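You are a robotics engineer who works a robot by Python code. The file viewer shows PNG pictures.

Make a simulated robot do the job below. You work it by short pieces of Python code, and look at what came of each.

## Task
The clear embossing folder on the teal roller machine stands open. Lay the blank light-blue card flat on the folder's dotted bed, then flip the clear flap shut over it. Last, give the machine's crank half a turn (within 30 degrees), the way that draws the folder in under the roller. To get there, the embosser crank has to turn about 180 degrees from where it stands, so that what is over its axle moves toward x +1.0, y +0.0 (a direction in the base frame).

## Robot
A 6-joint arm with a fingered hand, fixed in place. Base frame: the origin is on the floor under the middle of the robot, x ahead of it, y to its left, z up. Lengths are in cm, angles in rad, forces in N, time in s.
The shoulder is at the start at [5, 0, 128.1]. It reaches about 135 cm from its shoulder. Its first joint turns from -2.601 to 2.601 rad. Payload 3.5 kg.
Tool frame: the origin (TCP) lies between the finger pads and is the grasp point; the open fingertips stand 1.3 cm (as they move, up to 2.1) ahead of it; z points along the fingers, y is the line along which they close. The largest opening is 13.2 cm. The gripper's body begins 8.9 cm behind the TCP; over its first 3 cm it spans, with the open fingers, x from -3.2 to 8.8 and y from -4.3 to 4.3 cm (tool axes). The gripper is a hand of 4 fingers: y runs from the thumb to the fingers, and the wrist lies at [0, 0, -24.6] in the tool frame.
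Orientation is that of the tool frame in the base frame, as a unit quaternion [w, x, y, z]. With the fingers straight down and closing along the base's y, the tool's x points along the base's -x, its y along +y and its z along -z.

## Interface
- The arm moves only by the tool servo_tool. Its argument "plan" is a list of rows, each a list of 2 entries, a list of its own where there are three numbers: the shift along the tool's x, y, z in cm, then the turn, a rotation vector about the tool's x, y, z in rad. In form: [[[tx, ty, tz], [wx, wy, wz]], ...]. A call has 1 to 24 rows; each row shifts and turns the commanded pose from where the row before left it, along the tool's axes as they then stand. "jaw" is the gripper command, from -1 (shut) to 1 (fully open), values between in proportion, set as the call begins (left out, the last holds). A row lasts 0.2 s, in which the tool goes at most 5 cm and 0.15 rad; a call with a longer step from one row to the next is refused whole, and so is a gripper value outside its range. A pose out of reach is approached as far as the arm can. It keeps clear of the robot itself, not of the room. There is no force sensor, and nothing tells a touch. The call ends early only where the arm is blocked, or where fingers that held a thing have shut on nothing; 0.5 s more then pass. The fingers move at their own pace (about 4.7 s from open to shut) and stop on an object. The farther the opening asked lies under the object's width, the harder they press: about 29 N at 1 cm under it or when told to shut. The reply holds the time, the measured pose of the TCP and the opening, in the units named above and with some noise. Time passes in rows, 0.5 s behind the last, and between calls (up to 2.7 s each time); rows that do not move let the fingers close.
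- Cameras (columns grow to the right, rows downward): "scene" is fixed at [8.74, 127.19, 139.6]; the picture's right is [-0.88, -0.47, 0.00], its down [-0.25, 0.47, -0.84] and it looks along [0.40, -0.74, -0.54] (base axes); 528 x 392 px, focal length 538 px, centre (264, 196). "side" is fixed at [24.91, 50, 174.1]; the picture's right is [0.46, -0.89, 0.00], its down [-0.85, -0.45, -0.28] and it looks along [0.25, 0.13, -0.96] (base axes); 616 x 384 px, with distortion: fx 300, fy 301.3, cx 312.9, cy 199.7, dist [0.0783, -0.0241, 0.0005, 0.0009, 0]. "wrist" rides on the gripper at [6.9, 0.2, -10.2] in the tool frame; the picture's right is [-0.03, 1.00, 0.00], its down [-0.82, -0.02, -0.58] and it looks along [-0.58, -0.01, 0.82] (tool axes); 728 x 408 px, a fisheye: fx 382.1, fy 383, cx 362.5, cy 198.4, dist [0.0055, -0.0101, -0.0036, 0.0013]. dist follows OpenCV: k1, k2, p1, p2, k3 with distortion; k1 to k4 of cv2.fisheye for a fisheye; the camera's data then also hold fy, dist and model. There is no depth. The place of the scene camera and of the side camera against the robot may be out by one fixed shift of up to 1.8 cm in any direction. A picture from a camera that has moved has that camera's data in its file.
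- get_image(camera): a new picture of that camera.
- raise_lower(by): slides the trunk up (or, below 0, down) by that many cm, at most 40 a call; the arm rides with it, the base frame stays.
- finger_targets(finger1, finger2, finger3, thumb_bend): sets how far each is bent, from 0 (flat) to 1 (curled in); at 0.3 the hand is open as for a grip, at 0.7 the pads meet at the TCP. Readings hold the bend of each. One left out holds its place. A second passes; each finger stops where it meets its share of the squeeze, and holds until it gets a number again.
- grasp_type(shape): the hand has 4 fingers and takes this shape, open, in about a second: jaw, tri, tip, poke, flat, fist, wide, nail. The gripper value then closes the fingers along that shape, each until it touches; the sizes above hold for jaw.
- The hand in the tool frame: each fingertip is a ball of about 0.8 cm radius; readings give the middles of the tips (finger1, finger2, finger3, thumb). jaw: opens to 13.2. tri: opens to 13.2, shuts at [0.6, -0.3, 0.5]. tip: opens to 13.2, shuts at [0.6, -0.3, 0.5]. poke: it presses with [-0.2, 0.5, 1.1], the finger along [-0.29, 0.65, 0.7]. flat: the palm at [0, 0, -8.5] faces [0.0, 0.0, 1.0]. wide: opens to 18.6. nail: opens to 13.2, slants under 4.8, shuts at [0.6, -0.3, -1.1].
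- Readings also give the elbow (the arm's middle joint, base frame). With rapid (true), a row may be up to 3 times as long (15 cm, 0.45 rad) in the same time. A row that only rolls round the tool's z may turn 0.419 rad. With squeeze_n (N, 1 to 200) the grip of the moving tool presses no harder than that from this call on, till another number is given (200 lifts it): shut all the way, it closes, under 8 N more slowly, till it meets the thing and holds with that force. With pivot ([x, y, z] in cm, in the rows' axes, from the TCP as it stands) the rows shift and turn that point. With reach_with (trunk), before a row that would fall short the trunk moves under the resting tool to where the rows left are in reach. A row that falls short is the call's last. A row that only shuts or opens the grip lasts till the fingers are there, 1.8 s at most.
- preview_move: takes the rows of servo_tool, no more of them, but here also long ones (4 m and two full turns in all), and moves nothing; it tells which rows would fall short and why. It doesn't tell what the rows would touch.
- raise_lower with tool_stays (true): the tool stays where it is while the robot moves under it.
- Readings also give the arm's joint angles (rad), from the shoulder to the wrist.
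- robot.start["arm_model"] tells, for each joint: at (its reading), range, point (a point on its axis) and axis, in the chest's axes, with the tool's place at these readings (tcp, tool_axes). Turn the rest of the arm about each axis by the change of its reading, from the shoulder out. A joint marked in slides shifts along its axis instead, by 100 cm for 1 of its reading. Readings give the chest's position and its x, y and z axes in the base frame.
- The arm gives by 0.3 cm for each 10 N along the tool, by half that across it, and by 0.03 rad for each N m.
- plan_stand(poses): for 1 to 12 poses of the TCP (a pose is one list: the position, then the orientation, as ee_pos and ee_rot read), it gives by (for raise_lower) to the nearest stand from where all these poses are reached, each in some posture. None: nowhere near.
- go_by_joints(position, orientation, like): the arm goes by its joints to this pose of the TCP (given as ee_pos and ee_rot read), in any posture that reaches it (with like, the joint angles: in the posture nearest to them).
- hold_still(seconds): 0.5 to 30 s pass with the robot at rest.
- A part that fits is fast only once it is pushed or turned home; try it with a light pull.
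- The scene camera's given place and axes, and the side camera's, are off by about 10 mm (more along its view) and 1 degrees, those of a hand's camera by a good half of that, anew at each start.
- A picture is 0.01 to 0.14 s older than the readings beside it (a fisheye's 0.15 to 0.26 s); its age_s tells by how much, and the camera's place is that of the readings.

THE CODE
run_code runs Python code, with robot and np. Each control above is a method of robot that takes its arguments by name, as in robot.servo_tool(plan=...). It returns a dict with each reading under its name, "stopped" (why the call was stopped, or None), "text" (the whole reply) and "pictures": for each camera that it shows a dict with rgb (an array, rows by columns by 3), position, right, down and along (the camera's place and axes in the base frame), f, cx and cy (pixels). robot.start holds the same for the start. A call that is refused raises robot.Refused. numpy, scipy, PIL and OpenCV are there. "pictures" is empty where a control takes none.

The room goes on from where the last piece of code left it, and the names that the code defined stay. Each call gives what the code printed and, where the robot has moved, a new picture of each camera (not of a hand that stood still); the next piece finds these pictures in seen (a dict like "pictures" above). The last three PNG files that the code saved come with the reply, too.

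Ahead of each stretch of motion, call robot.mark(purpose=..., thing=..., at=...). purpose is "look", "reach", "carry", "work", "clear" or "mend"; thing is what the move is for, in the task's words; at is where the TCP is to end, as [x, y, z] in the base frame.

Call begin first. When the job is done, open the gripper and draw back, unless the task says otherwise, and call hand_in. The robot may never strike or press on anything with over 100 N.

Request:
begin()

```text
The code runs in /workdir/runs/start0.
time_s: 0.0
ee_pos: [17.62, 57.77, 103.45]
ee_rot: [0.0, 0.0, 1.0, 0.0]
grip_width: 13.22
shape: jaw
bend: [0.3, 0.3, 0.3, 0.3]
fingertips: [[1.84, 7.37, 0.55], [-1.82, 7.38, 0.54], [-1.79, -7.46, 0.54], [1.83, -7.38, 0.53]]
joint angles: [-1.356, 0.0, 0.061, 0.049, 0.0, -1.571, -0.215]
elbow: [15.35, 48.17, 127.81]
trunk travel left (down, up): [-94.6, 2.4]
chest position: [0.05, 0.05, 128.03]
chest axes: [[1.0, 0.0, 0.0], [0.0, 1.0, 0.0], [0.0, 0.0, 1.0]]
at 0 s; pictures: scene, wrist, side
```

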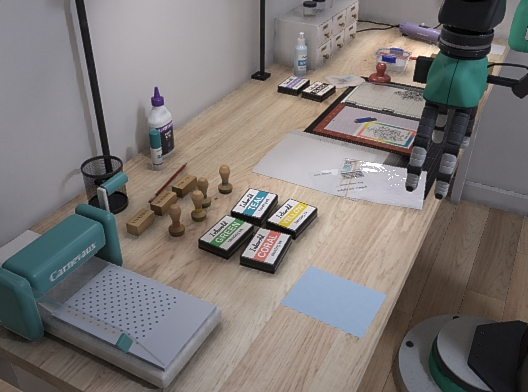

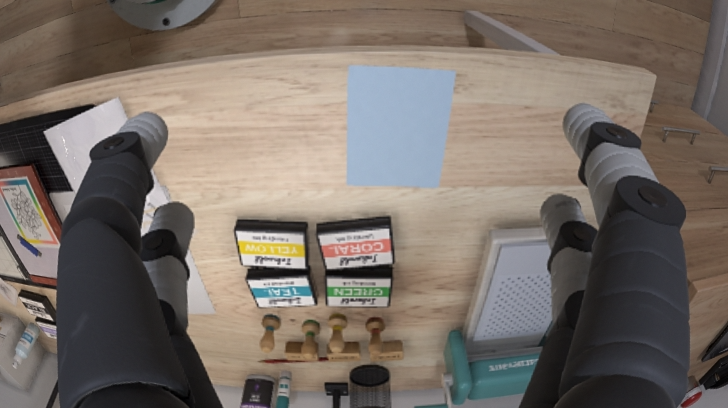

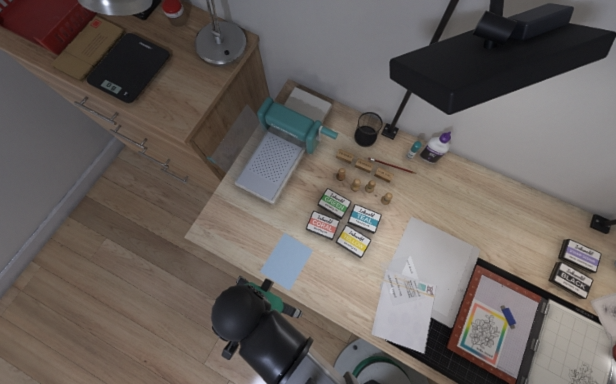

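```python
import numpy as np, cv2
from PIL import Image
S=robot.start
for k,v in S.items():
    if k not in('pictures','text'): print(k,v)
for c,p in S['pictures'].items():
    print(c,{k:v for k,v in p.items() if k!='rgb'})
def crop(p,box,s,name):
    im=Image.fromarray(p['rgb'] if isinstance(p,dict) else p).crop(box)
    im=im.resize((im.width*s,im.height*s),Image.BICUBIC); im.save(name)
P=S['pictures']
crop(P['scene'],(0,150,260,392),5,'a.png')
crop(P['side'],(180,70,370,300),5,'b.png')
crop(P['wrist'],(320,30,660,408),3,'c.png')
```

```text
stopped None
time_s 0.0
ee_pos [17.62, 57.77, 103.45]
ee_rot [0.0, 0.0, 1.0, 0.0]
grip_width 13.22
shape jaw
bend [0.3, 0.3, 0.3, 0.3]
fingertips [[1.84, 7.37, 0.55], [-1.82, 7.38, 0.54], [-1.79, -7.46, 0.54], [1.83, -7.38, 0.53]]
joint angles [-1.356, 0.0, 0.061, 0.049, 0.0, -1.571, -0.215]
elbow [15.35, 48.17, 127.81]
trunk travel left (down, up) [-94.6, 2.4]
chest position [0.05, 0.05, 128.03]
chest axes [[1.0, 0.0, 0.0], [0.0, 1.0, 0.0], [0.0, 0.0, 1.0]]
arm_model {'at': [-1.35682, 0.00017, 0.06161, 0.04957, 0.0, -1.5708, -0.2138], 'range': [[-2.56563, 2.56563], [0.0, 0.0], [0.0, 0.31416], [0.0, 0.31416], [-2.86234, 2.86234], [-2.00713, 2.00713], [-3.00197, 3.00197]], 'point': [[5.0, 0.0, -11.0], [5.0, 0.0, 0.0], [13.95, 41.2, 0.0], [15.42, 47.99, 0.0], [15.42, 47.99, 0.0], [17.55, 57.77, 0.0], [17.55, 57.76, -6.5]], 'axis': [[0.0, 0.0, -1.0], [0.0, 0.0, 0.0], [0.2123, 0.9772, 0.0], [0.2123, 0.9772, 0.0], [0.2123, 0.9772, 0.0], [0.9772, -0.2123, 0.0001], [0.0001, 0.0, -1.0]], 'slides': [False, False, True, True, False, False, False], 'tcp': [17.55, 57.76, -24.63], 'tool_axes': [[-1.0, 0.0, -0.0001], [0.0, 1.0, 0.0], [0.0001, 0.0, -1.0]]}
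scene {'position': array([  8.74, 127.19, 139.6 ]), 'right': array([-0.8818, -0.4716,  0.    ]), 'down': array([-0.2529,  0.473 , -0.844 ]), 'along': array([ 0.398 , -0.7443, -0.5363]), 'f': 538.5, 'cx': 264.0, 'cy': 196.0, 'age_s': 0.049}
wrist {'position': array([ 10.64,  57.85, 113.62]), 'right': array([2.360e-02, 9.997e-01, 1.000e-04]), 'down': array([ 0.8159, -0.0193,  0.5778]), 'along': array([ 0.5778, -0.0136, -0.8161]), 'f': 382.1, 'cx': 362.5, 'cy': 198.4, 'fy': 383.0, 'dist': array([ 0.0055, -0.0101, -0.0036,  0.0013]), 'model': 'fisheye', 'age_s': 0.239}
side {'position': array([ 24.91,  50.  , 174.1 ]), 'right': array([ 0.4636, -0.886 ,  0.    ]), 'down': array([-0.8504, -0.445 , -0.2808]), 'along': array([ 0.2488,  0.1302, -0.9598]), 'f': 300.0, 'cx': 312.9, 'cy': 199.7, 'fy': 301.3, 'dist': array([ 0.0783, -0.0241,  0.0005,  0.0009,  0.    ]), 'model': 'radial', 'age_s': 0.04}
at 0 s; pictures: a.png, b.png, c.png
```

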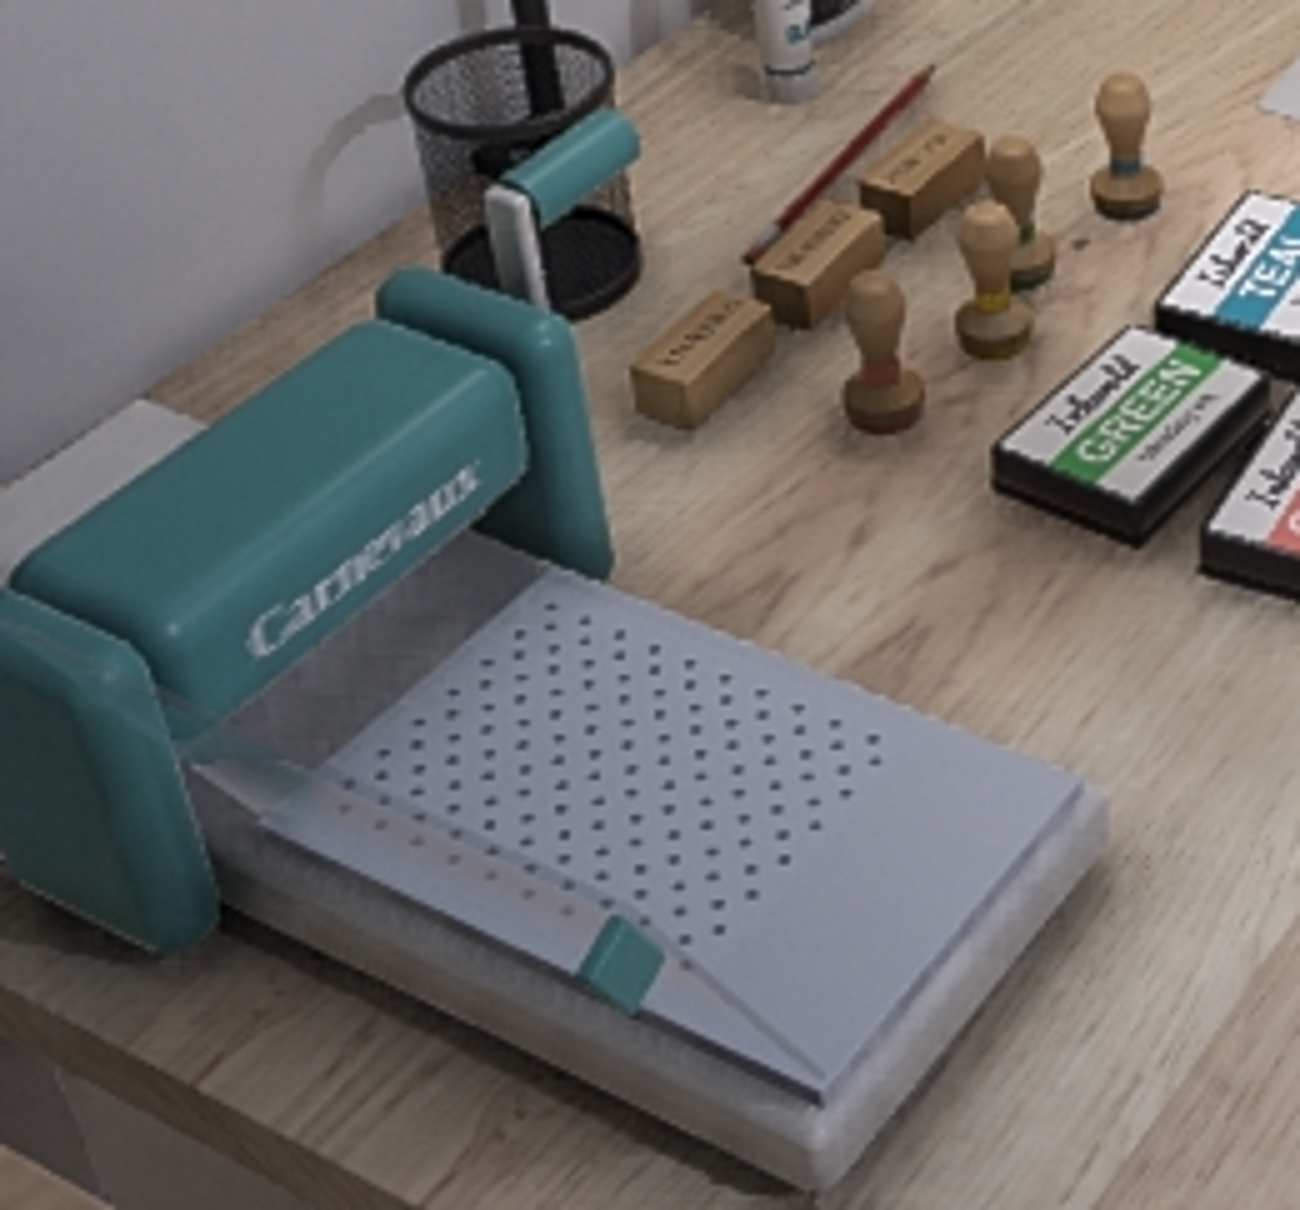

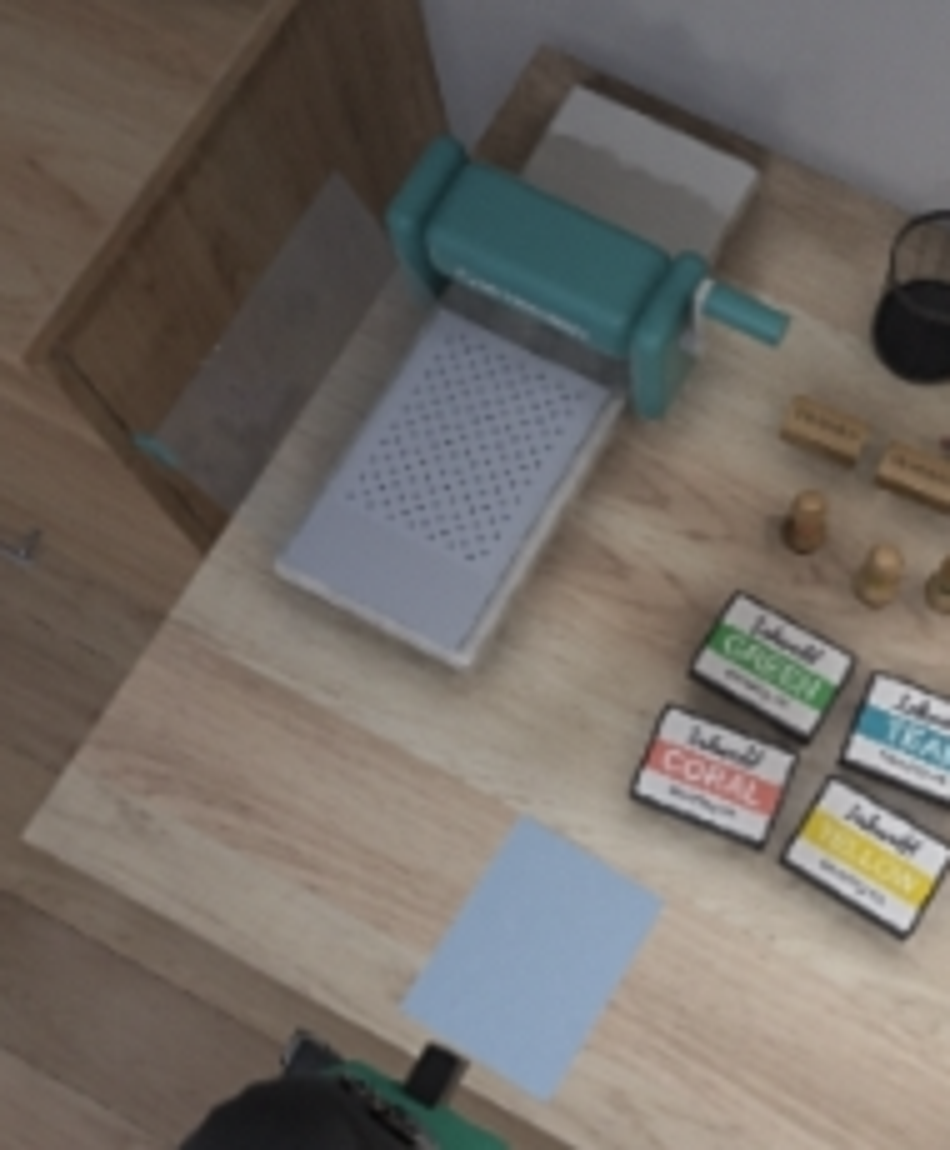

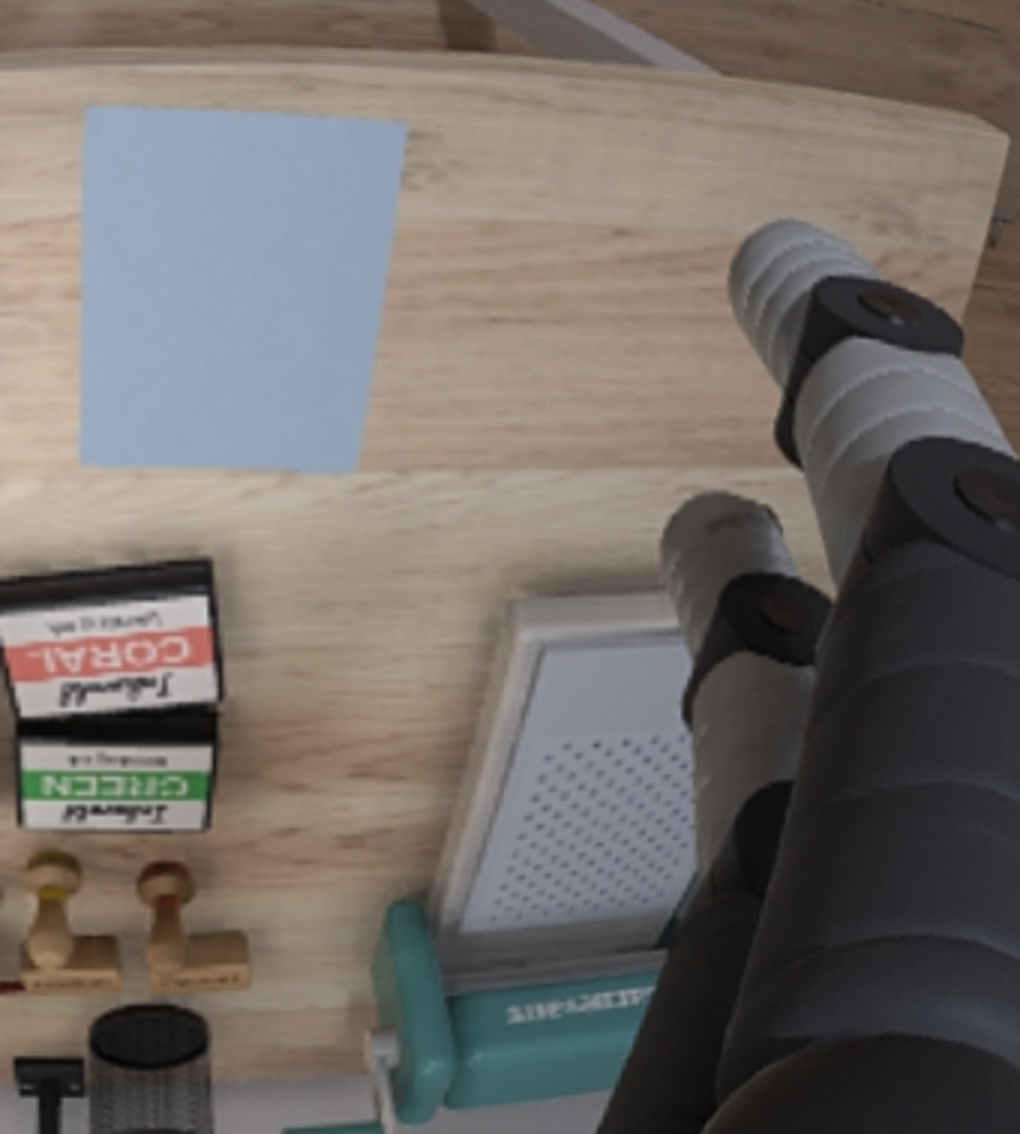

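```python
def grab(c,n=6):
    ps=[robot.get_image(camera=c) for _ in range(n)]
    ps=[p['pictures'][c] if 'pictures' in p else p for p in ps]
    p=dict(ps[-1]); p['rgb']=np.mean([q['rgb'].astype(float) for q in ps],0).round().astype(np.uint8)
    for k in('position','right','down','along'): p[k]=np.mean([q[k] for q in ps],0)
    return p
r=robot.get_image(camera='scene'); print(r.keys(), r.get('text'))
P0={c:grab(c) for c in('scene','side','wrist')}
r=robot.get_image(camera='scene'); print(r.get('text'))
def gcrop(p,box,s,name,step=10,gain=1.0):
    rgb=p['rgb'] if isinstance(p,dict) else p
    a=rgb[box[1]:box[3],box[0]:box[2]]
    a=np.clip(a*gain,0,255).astype(np.uint8)
    im=cv2.resize(a,None,fx=s,fy=s,interpolation=cv2.INTER_CUBIC)
    im=np.ascontiguousarray(im)
    for x in range((box[0]+step-1)//step*step,box[2],step):
        X=int((x-box[0]+0.5)*s); cv2.line(im,(X,0),(X,8),(255,255,0),1); cv2.putText(im,str(x),(X-12,20),0,0.35,(255,255,0),1)
    for y in range((box[1]+step-1)//step*step,box[3],step):
        Y=int((y-box[1]+0.5)*s); cv2.line(im,(0,Y),(8,Y),(255,255,0),1); cv2.putText(im,str(y),(10,Y+4),0,0.35,(255,255,0),1)
    Image.fromarray(im).save(name)
crop(P0['scene'],(0,0,528,392),3,'a.png')
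crop(P0['side'],(0,0,616,384),3,'b.png')
crop(P0['wrist'],(0,0,728,408),2,'c.png')
```

```text
dict_keys(['stopped', 'text', 'taken', 'pictures']) taken
taken
at 0 s; pictures: a.png, b.png, c.png
```

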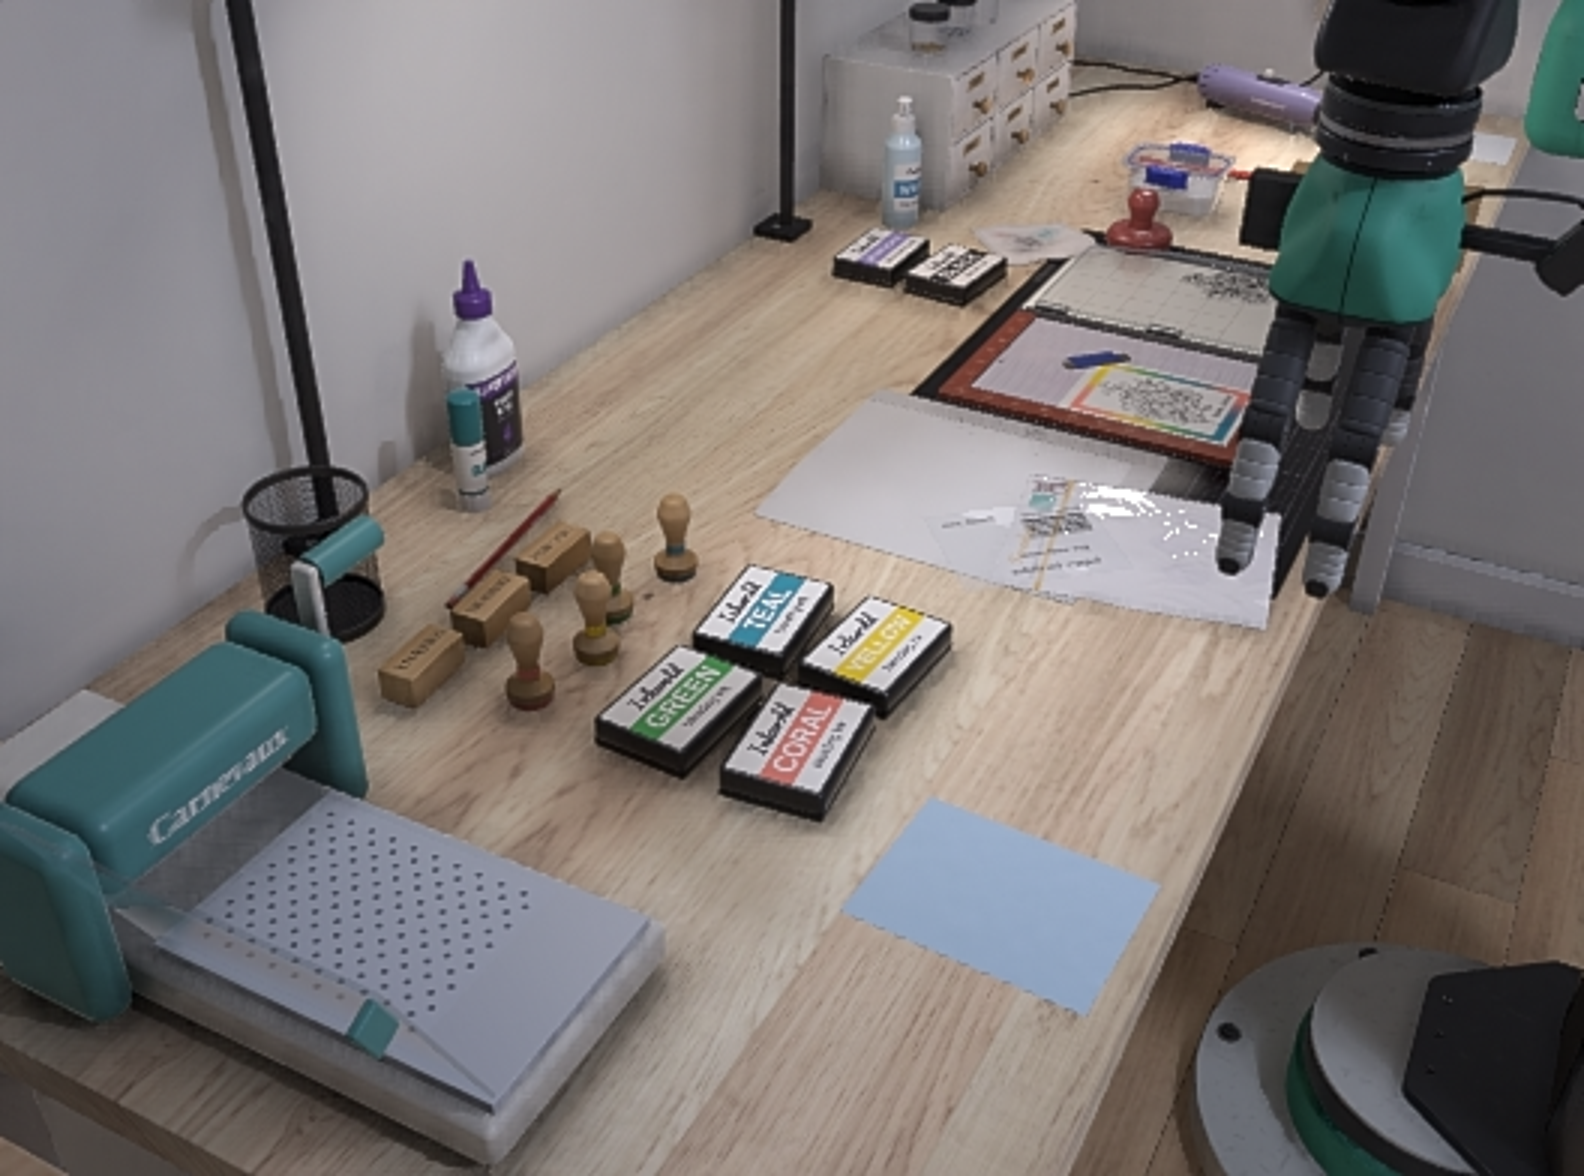

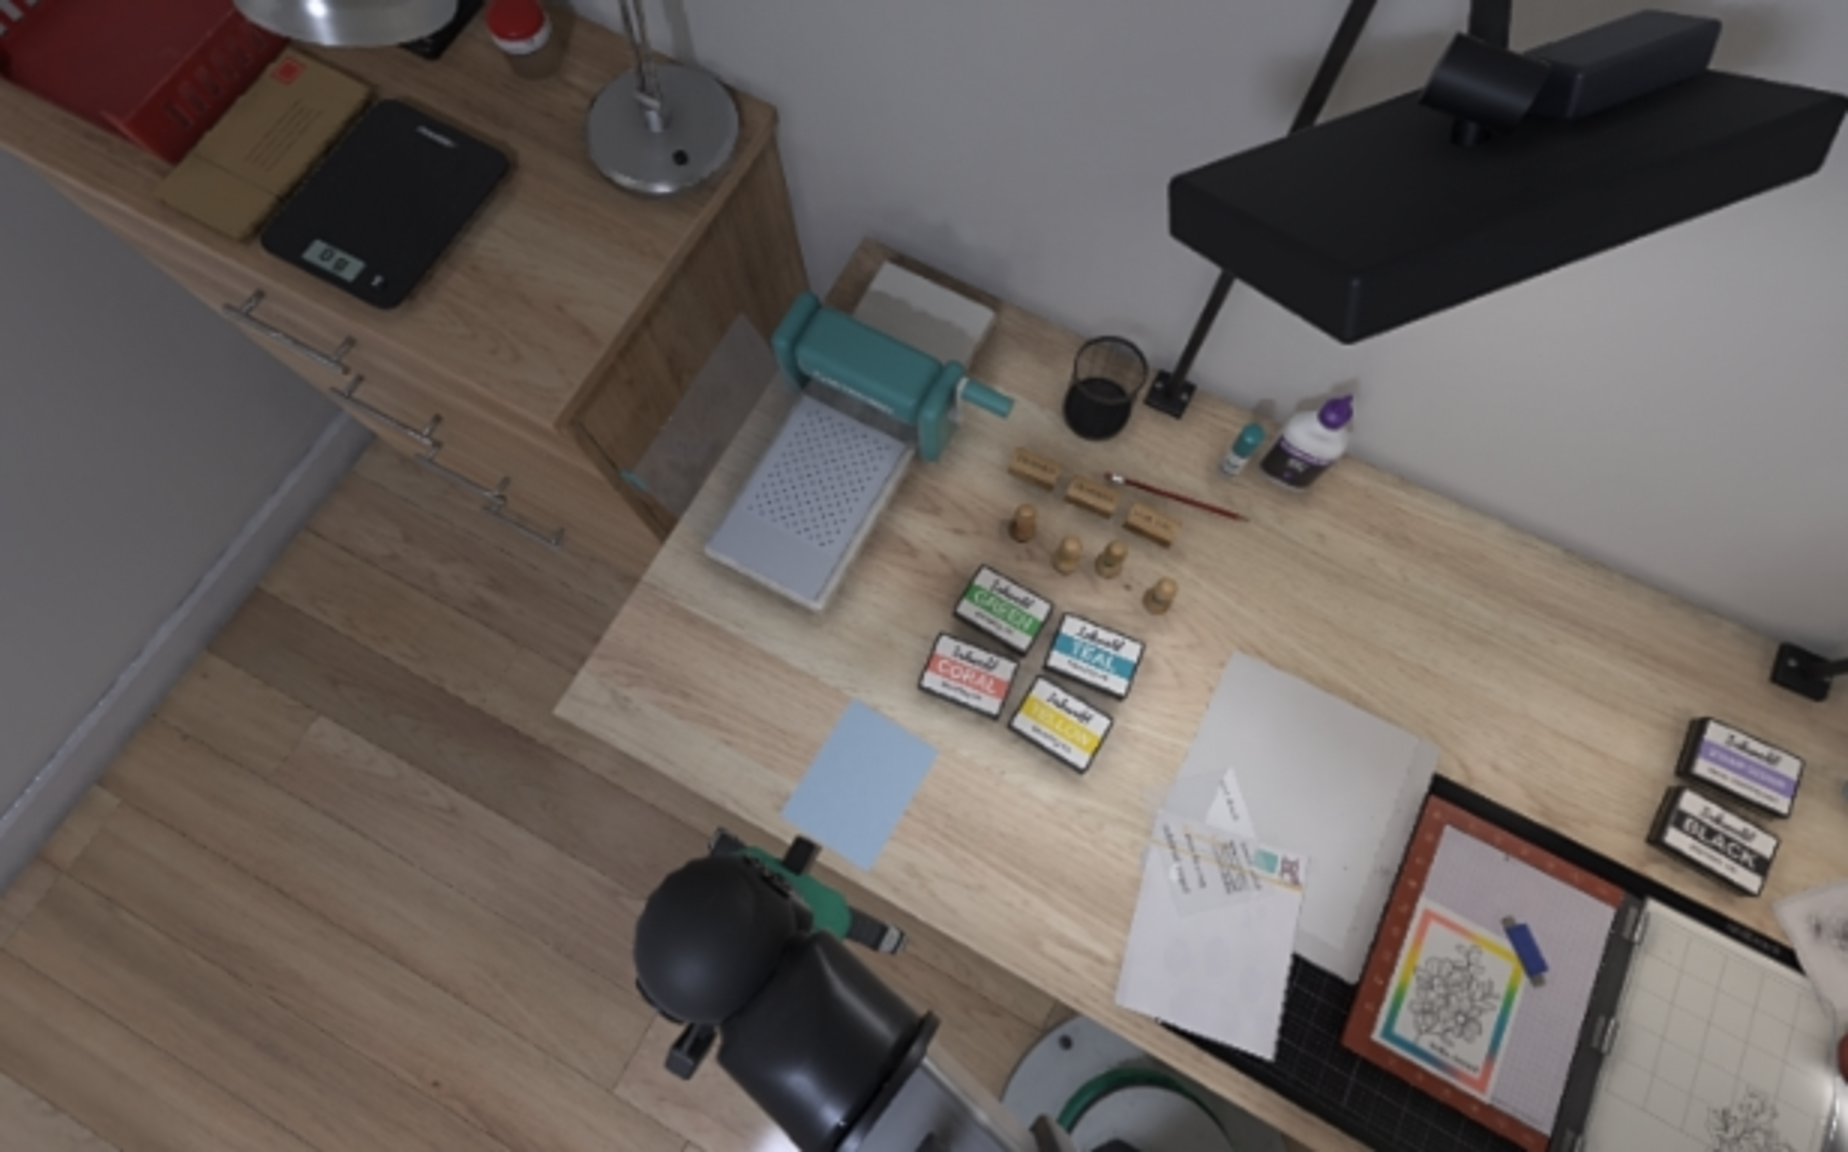

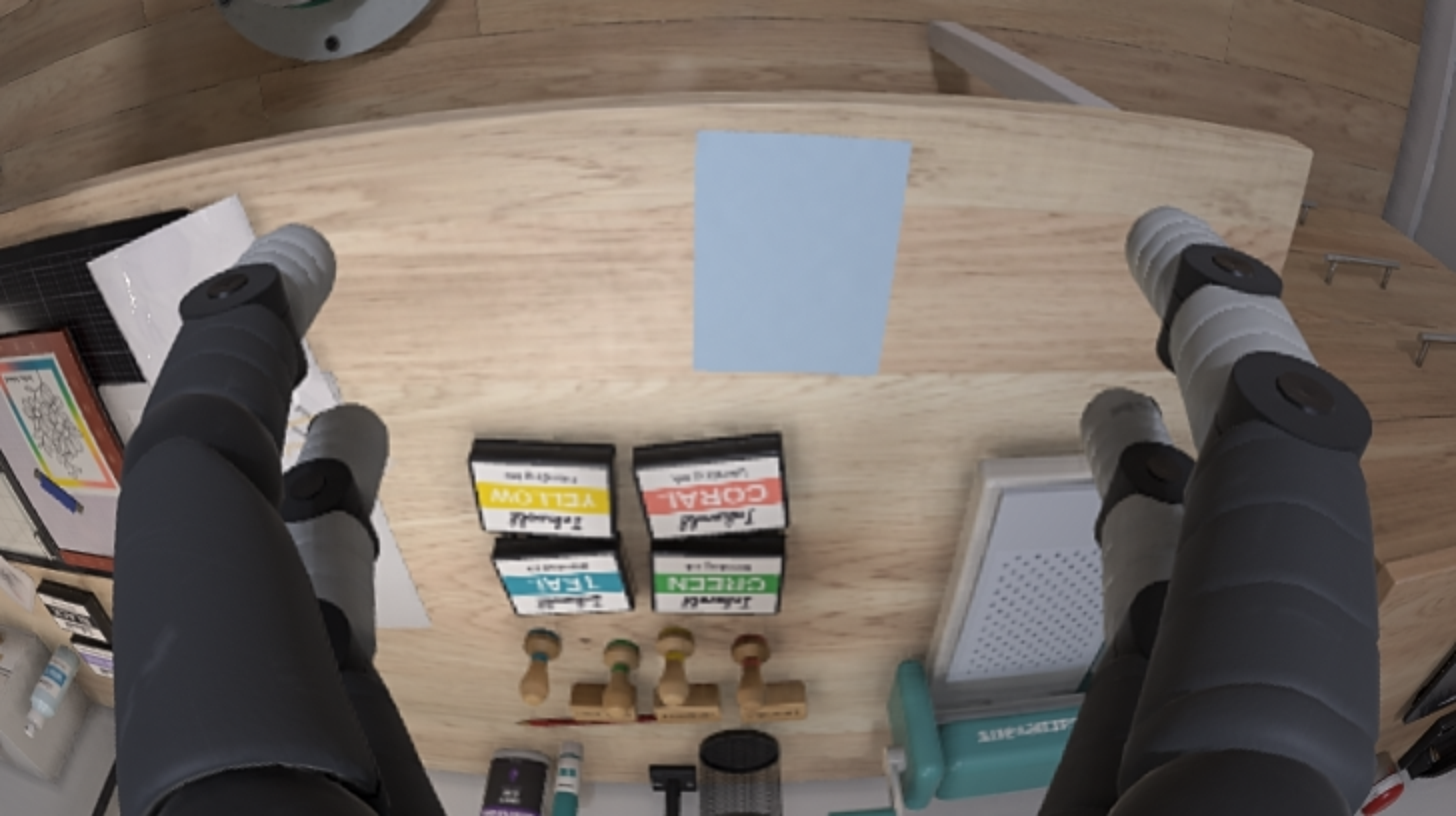

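```python
from scipy.spatial.transform import Rotation as Rot
from scipy.optimize import least_squares
def Rm(p): 
    M=np.array([p['right'],p['down'],p['along']],float); u,s,vt=np.linalg.svd(M); return u@vt
def Km(p): return np.array([[p['f'],0,p['cx']],[0,p.get('fy',p['f']),p['cy']],[0,0,1.]])
def rays(p,uv):
    uv=np.array(uv,float).reshape(-1,1,2)
    m=p.get('model')
    if m=='fisheye': n=cv2.fisheye.undistortPoints(uv,Km(p),np.array(p['dist'],float))
    elif m: n=cv2.undistortPoints(uv,Km(p),np.array(p['dist'],float))
    else: n=cv2.undistortPoints(uv,Km(p),np.zeros(5))
    n=n.reshape(-1,2); d=np.c_[n,np.ones(len(n))]@Rm(p)
    return d/np.linalg.norm(d,axis=1)[:,None]
def proj(p,X):
    X=np.array(X,float).reshape(-1,3); c=(X-p['position'])@Rm(p).T
    m=p.get('model')
    if m=='fisheye':
        r=np.hypot(c[:,0],c[:,1]); th=np.arctan2(r,c[:,2]); k=p['dist']
        td=th*(1+k[0]*th**2+k[1]*th**4+k[2]*th**6+k[3]*th**8)
        n=c[:,:2]*(td/np.maximum(r,1e-9))[:,None]
        return n*[p['f'],p['fy']]+[p['cx'],p['cy']]
    d=np.array(p['dist'],float) if m else np.zeros(5)
    return cv2.projectPoints(c.reshape(-1,1,3),np.zeros(3),np.zeros(3),Km(p),d)[0].reshape(-1,2)
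def onz(p,uv,z):
    d=rays(p,uv); t=(z-p['position'][2])/d[:,2]; return p['position']+d*t[:,None]
def onplane(p,uv,ax,val):
    d=rays(p,uv); t=(val-p['position'][ax])/d[:,ax]; return p['position']+d*t[:,None]
def tri(obs):
    A=np.zeros((3,3));b=np.zeros(3)
    for p,uv in obs:
        d=rays(p,uv)[0]; M=np.eye(3)-np.outer(d,d); A+=M;b+=M@p['position']
    X=np.linalg.solve(A,b)
    return X,[np.round(proj(p,X)[0]-np.array(uv),1) for p,uv in obs]
from scipy.ndimage import map_coordinates
def refine_quad(p,q,chan=lambda a:a[...,2]-a[...,0],w=4):
    a=chan(p['rgb'].astype(float)); q=np.array(q,float); L=[]
    for i in range(4):
        A,B=q[i],q[(i+1)%4]; t=(B-A)/np.linalg.norm(B-A); n=np.array([-t[1],t[0]]); pts=[]
        for s in np.linspace(.12,.88,25):
            c=A+(B-A)*s; o=np.linspace(-w,w,41); xy=c+o[:,None]*n
            v=map_coordinates(a,[xy[:,1],xy[:,0]],order=1); lo,hi=v[:6].mean(),v[-6:].mean()
            f=np.clip((v-lo)/(hi-lo),0,1); pts.append(c+n*(w-f.mean()*2*w))
        d=rays(p,pts); L.append(np.linalg.svd(d)[2][-1])
    out=[]
    for i in range(4):
        d=np.cross(L[i-1],L[i]); d*=np.sign(d@p['along']); out.append(proj(p,p['position']+d)[0])
    return np.array(out)
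# order: near-right(-x,-y), near-left(-x,+y), far-left, far-right
Q={'scene':np.array([[1160,886],[1086,1015],[843,910],[932,797]])/3-.33,
   'side':np.array([[868,870],[781,812],[856,698],[938,752]])/3-.33,
   'wrist':np.array([[698,130],[912,142],[878,375],[694,370]])/2-.25}
for c in Q: Q[c]=refine_quad(P0[c],Q[c]); print(c,Q[c].round(1))
np.set_printoptions(precision=2,suppress=True)
for i in range(4):
    print(tri([(P0[c],Q[c][i]) for c in Q]), tri([(P0[c],Q[c][i]) for c in ('scene','side')])[0])
for z in(74,75,76,77):
  for c in Q:
    X=onz(P0[c],Q[c],z); print(z,c,X[:,:2].ravel(),[round(np.linalg.norm(X[i]-X[(i+1)%4]),2) for i in range(4)])
```

```text
scene [[386.6 294.6]
 [361.5 338.4]
 [279.5 303.2]
 [309.8 265. ]]
side [[288.9 290.4]
 [259.3 271. ]
 [284.  232.3]
 [312.8 249.9]]
wrist [[347.4  64.7]
 [455.5  70.5]
 [438.2 187.1]
 [346.2 184.8]]
(array([21.56, 56.3 , 75.61]), [array([6.7, 2.1]), array([ 1.2, -1.7]), array([2.4, 5.1])]) [21.8  56.55 76.01]
(array([22.24, 67.52, 75.24]), [array([6.2, 2.6]), array([ 1.1, -1.4]), array([1.7, 4.7])]) [22.44 67.72 75.67]
(array([36.9 , 66.73, 75.24]), [array([6.3, 3.3]), array([ 1.1, -2. ]), array([1.5, 3.8])]) [36.97 66.93 75.81]
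(array([36.2 , 55.52, 75.55]), [array([6.5, 3.1]), array([ 1.2, -2.1]), array([1.8, 4.5])]) [36.32 55.8  76.16]
74 scene [23.08 54.54 23.56 66.33 38.76 65.36 38.32 53.53] [np.float64(11.8), np.float64(15.23), np.float64(11.85), np.float64(15.27)]
74 side [20.87 56.5  21.66 67.84 36.27 66.94 35.57 55.63] [np.float64(11.37), np.float64(14.65), np.float64(11.32), np.float64(14.73)]
74 wrist [21.44 56.   22.09 67.6  37.17 66.77 36.57 55.22] [np.float64(11.62), np.float64(15.1), np.float64(11.56), np.float64(15.15)]
75 scene [22.86 55.65 23.33 67.26 38.3  66.31 37.87 54.65] [np.float64(11.62), np.float64(15.0), np.float64(11.66), np.float64(15.04)]
75 side [20.91 56.43 21.69 67.67 36.16 66.77 35.47 55.58] [np.float64(11.26), np.float64(14.5), np.float64(11.21), np.float64(14.59)]
75 wrist [21.17 56.05 21.8  67.36 36.5  66.55 35.92 55.29] [np.float64(11.33), np.float64(14.72), np.float64(11.27), np.float64(14.77)]
76 scene [22.64 56.76 23.11 68.19 37.84 67.25 37.42 55.77] [np.float64(11.44), np.float64(14.76), np.float64(11.48), np.float64(14.81)]
76 side [20.95 56.37 21.72 67.49 36.05 66.6  35.36 55.52] [np.float64(11.14), np.float64(14.35), np.float64(11.1), np.float64(14.44)]
76 wrist [20.89 56.1  21.51 67.11 35.83 66.32 35.26 55.36] [np.float64(11.03), np.float64(14.34), np.float64(10.98), np.float64(14.39)]
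77 scene [22.42 57.87 22.88 69.12 37.38 68.19 36.96 56.9 ] [np.float64(11.26), np.float64(14.53), np.float64(11.3), np.float64(14.58)]
77 side [20.99 56.3  21.75 67.31 35.93 66.43 35.25 55.47] [np.float64(11.03), np.float64(14.21), np.float64(10.99), np.float64(14.29)]
77 wrist [20.62 56.14 21.22 66.86 35.16 66.09 34.61 55.42] [np.float64(10.74), np.float64(13.96), np.float64(10.69), np.float64(14.01)]
at 0 s; pictures: none, as the robot has not moved
```

```python
gcrop(P0['scene'],(0,240,230,392),7,'a.png',gain=1.3)
gcrop(P0['side'],(200,85,345,210),10,'b.png',gain=1.4)
gcrop(P0['wrist'],(400,215,570,408),7,'c.png',gain=1.3)
```

```text
at 0 s; pictures: a.png, b.png, c.png
```

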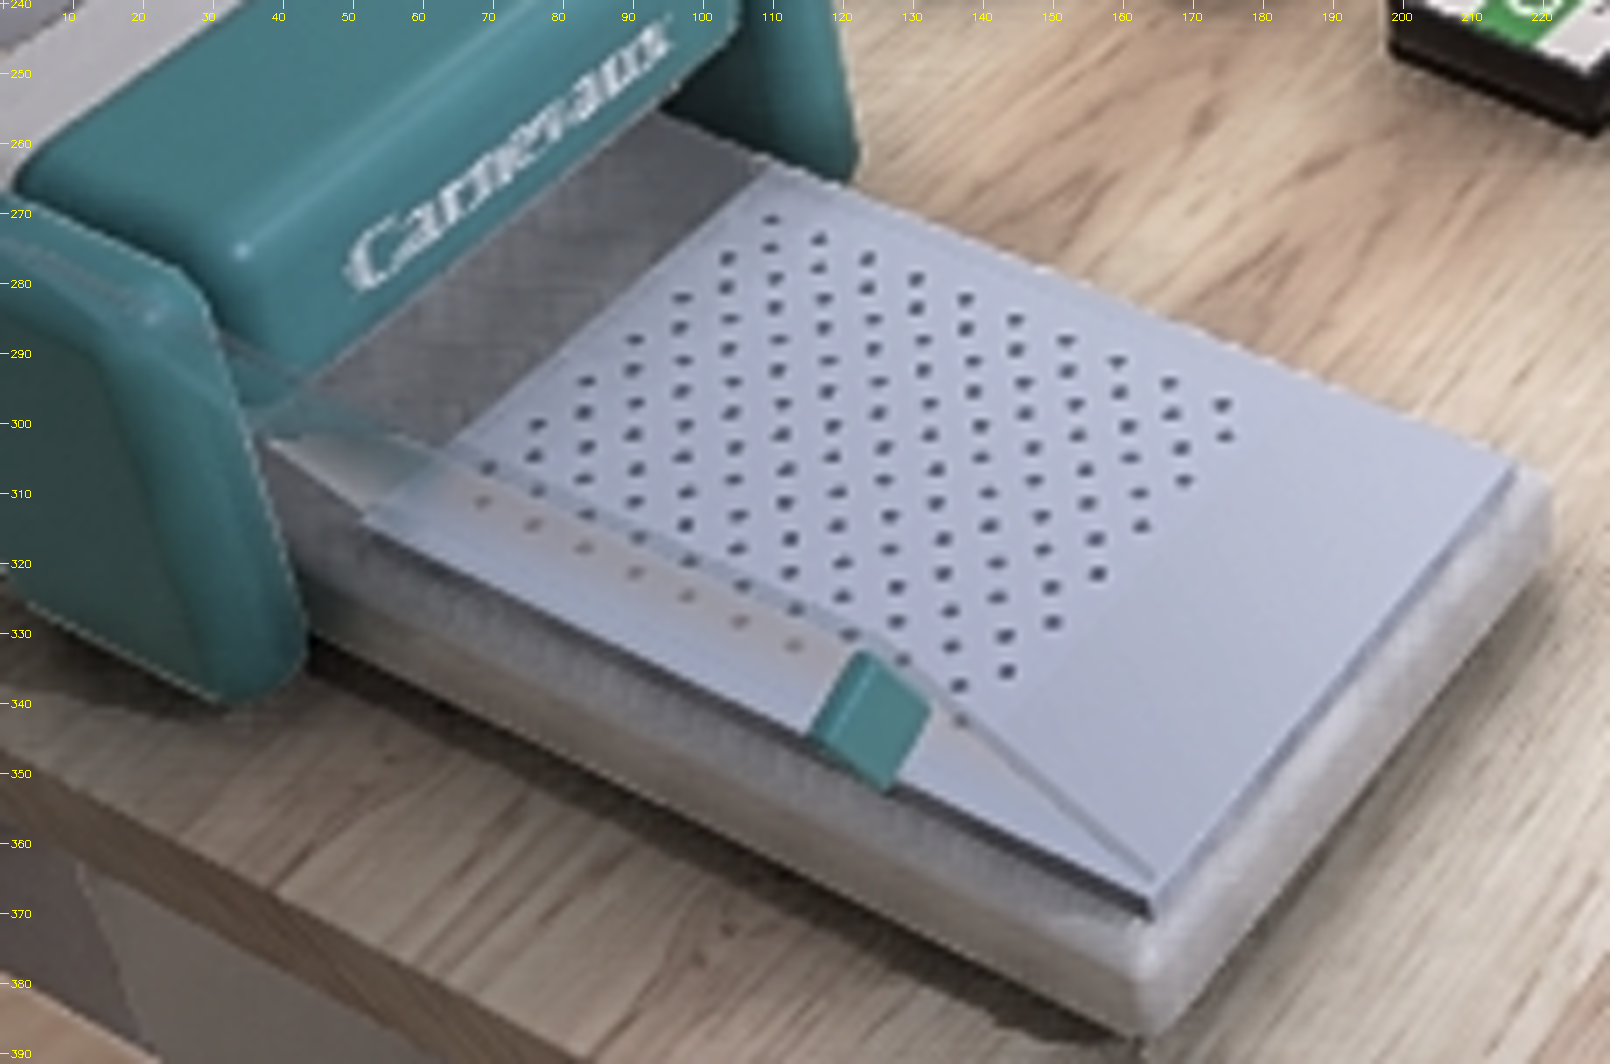

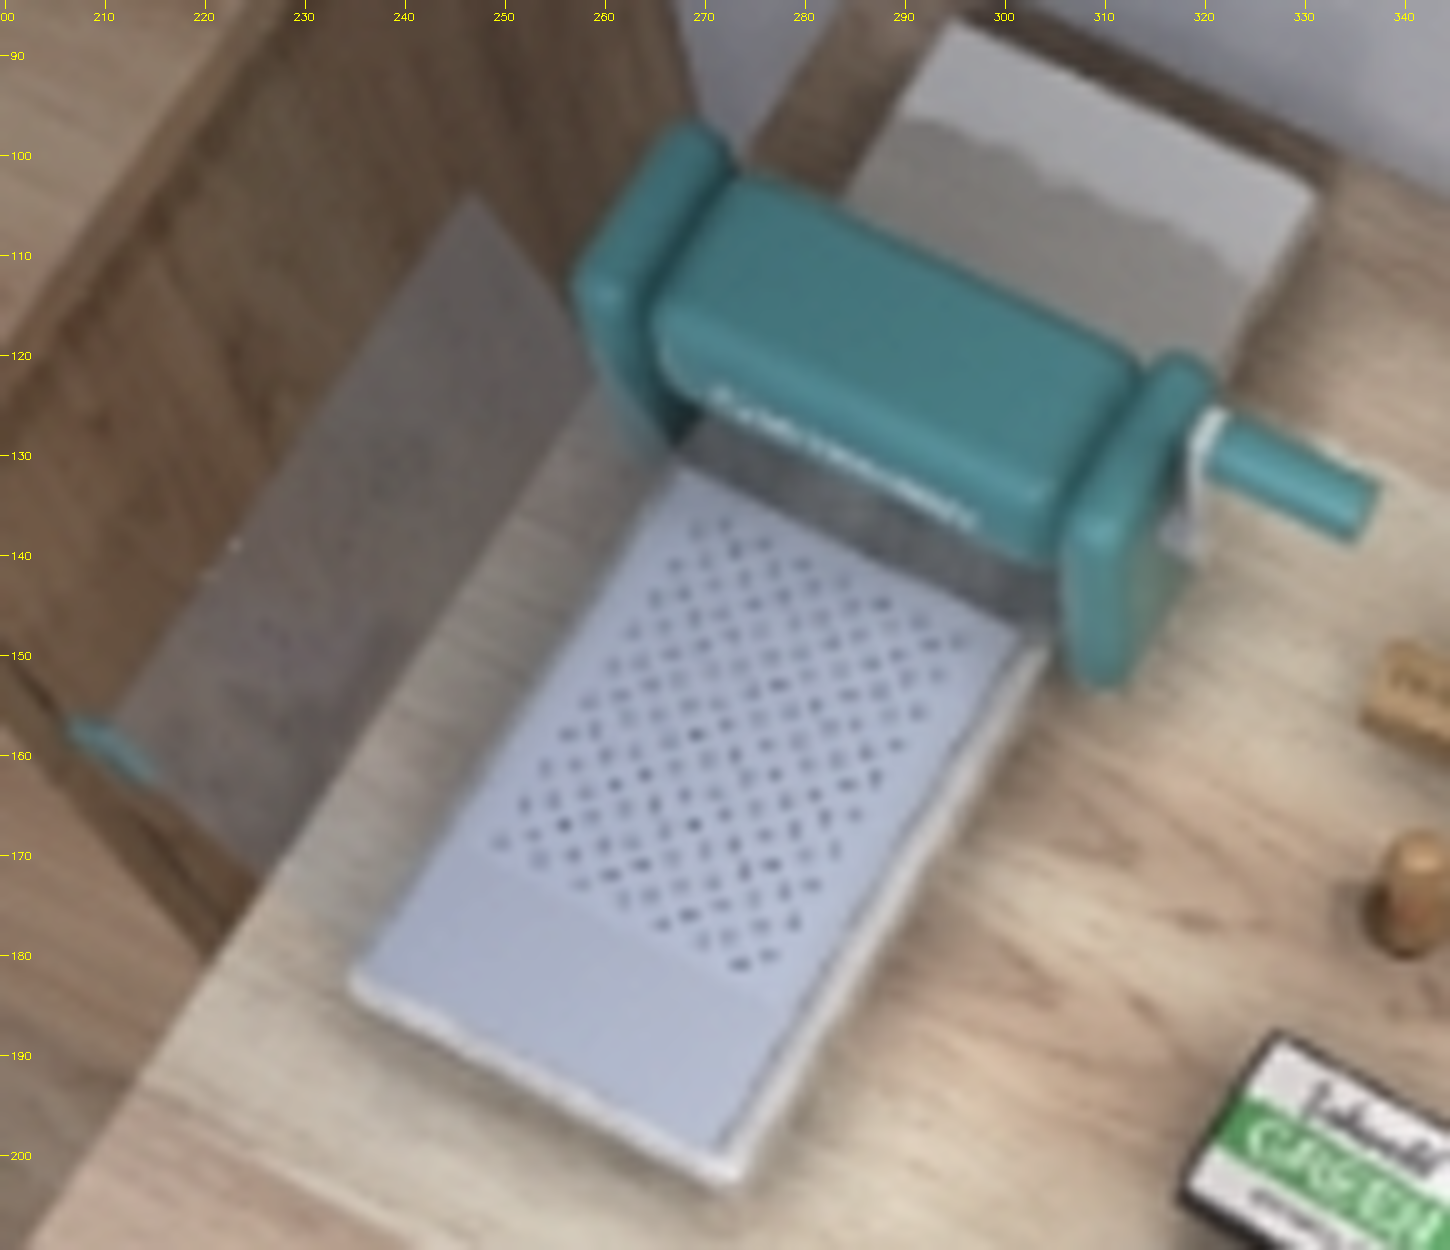

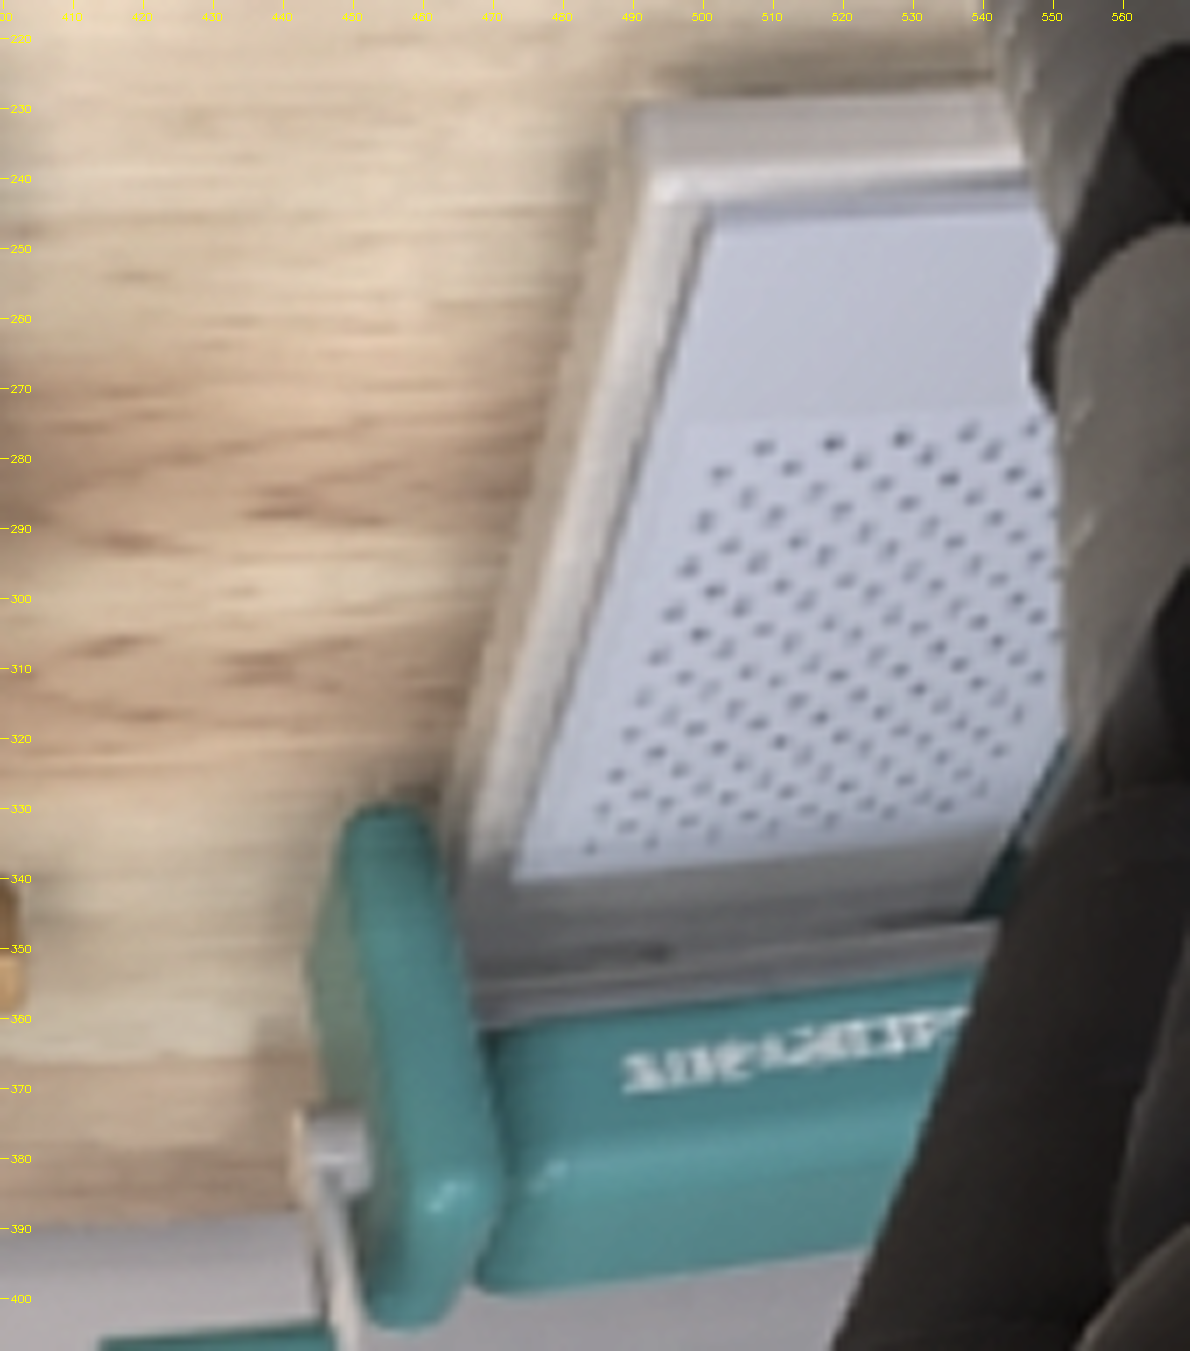

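```python
def Rq(q): return Rot.from_quat([q[1],q[2],q[3],q[0]]).as_matrix()
def tips_w(r): return np.array(r['ee_pos'])+np.array(r['fingertips'])@Rq(r['ee_rot']).T
def overlay(p,box,s,name,pts=None,rad=0.8,gain=1.3,lines=None):
    gcrop(p,box,s,name,gain=gain); im=np.array(Image.open(name))
    f=lambda uv:(int(round((uv[0]-box[0]+.5)*s)),int(round((uv[1]-box[1]+.5)*s)))
    if pts is not None:
      for X in np.array(pts).reshape(-1,3):
        d=X-p['position']; d/=np.linalg.norm(d); a=np.cross(d,[0.3,.5,1]);a/=np.linalg.norm(a);b=np.cross(d,a)
        t=np.linspace(0,2*np.pi,30); c=proj(p,X+rad*(np.cos(t)[:,None]*a+np.sin(t)[:,None]*b))
        cv2.polylines(im,[np.array([f(u) for u in c])],True,(255,0,0),1); cv2.circle(im,f(proj(p,X)[0]),2,(255,0,0),-1)
    for L in (lines or []):
        L=np.array(L,float); LL=np.concatenate([np.linspace(L[i],L[i+1],12) for i in range(len(L)-1)])
        cv2.polylines(im,[np.array([f(u) for u in proj(p,LL)])],False,(0,255,0),1)
    Image.fromarray(im).save(name)
T=tips_w(S)
overlay(P0['wrist'],(60,70,700,300),3,'a.png',T)
overlay(P0['scene'],(380,0,528,215),6,'b.png',T,lines=[[[17.6,57.77,103.45],[17.6,57.77,128]]],gain=1.6)
def rect(p,z,x0=14,x1=90,y0=20,y1=106,res=8):
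    xs=np.arange(x1,x0,-1/res); ys=np.arange(y1,y0,-1/res)
    X,Y=np.meshgrid(xs,ys,indexing='ij'); uv=proj(p,np.c_[X.ravel(),Y.ravel(),np.full(X.size,z)]).astype(np.float32)
    return cv2.remap(p['rgb'],uv[:,0].reshape(X.shape),uv[:,1].reshape(X.shape),cv2.INTER_CUBIC)
Image.fromarray(np.hstack([rect(P0[c],75.3) for c in P0])).save('c.png')
```

```text
at 0 s; pictures: a.png, b.png
```

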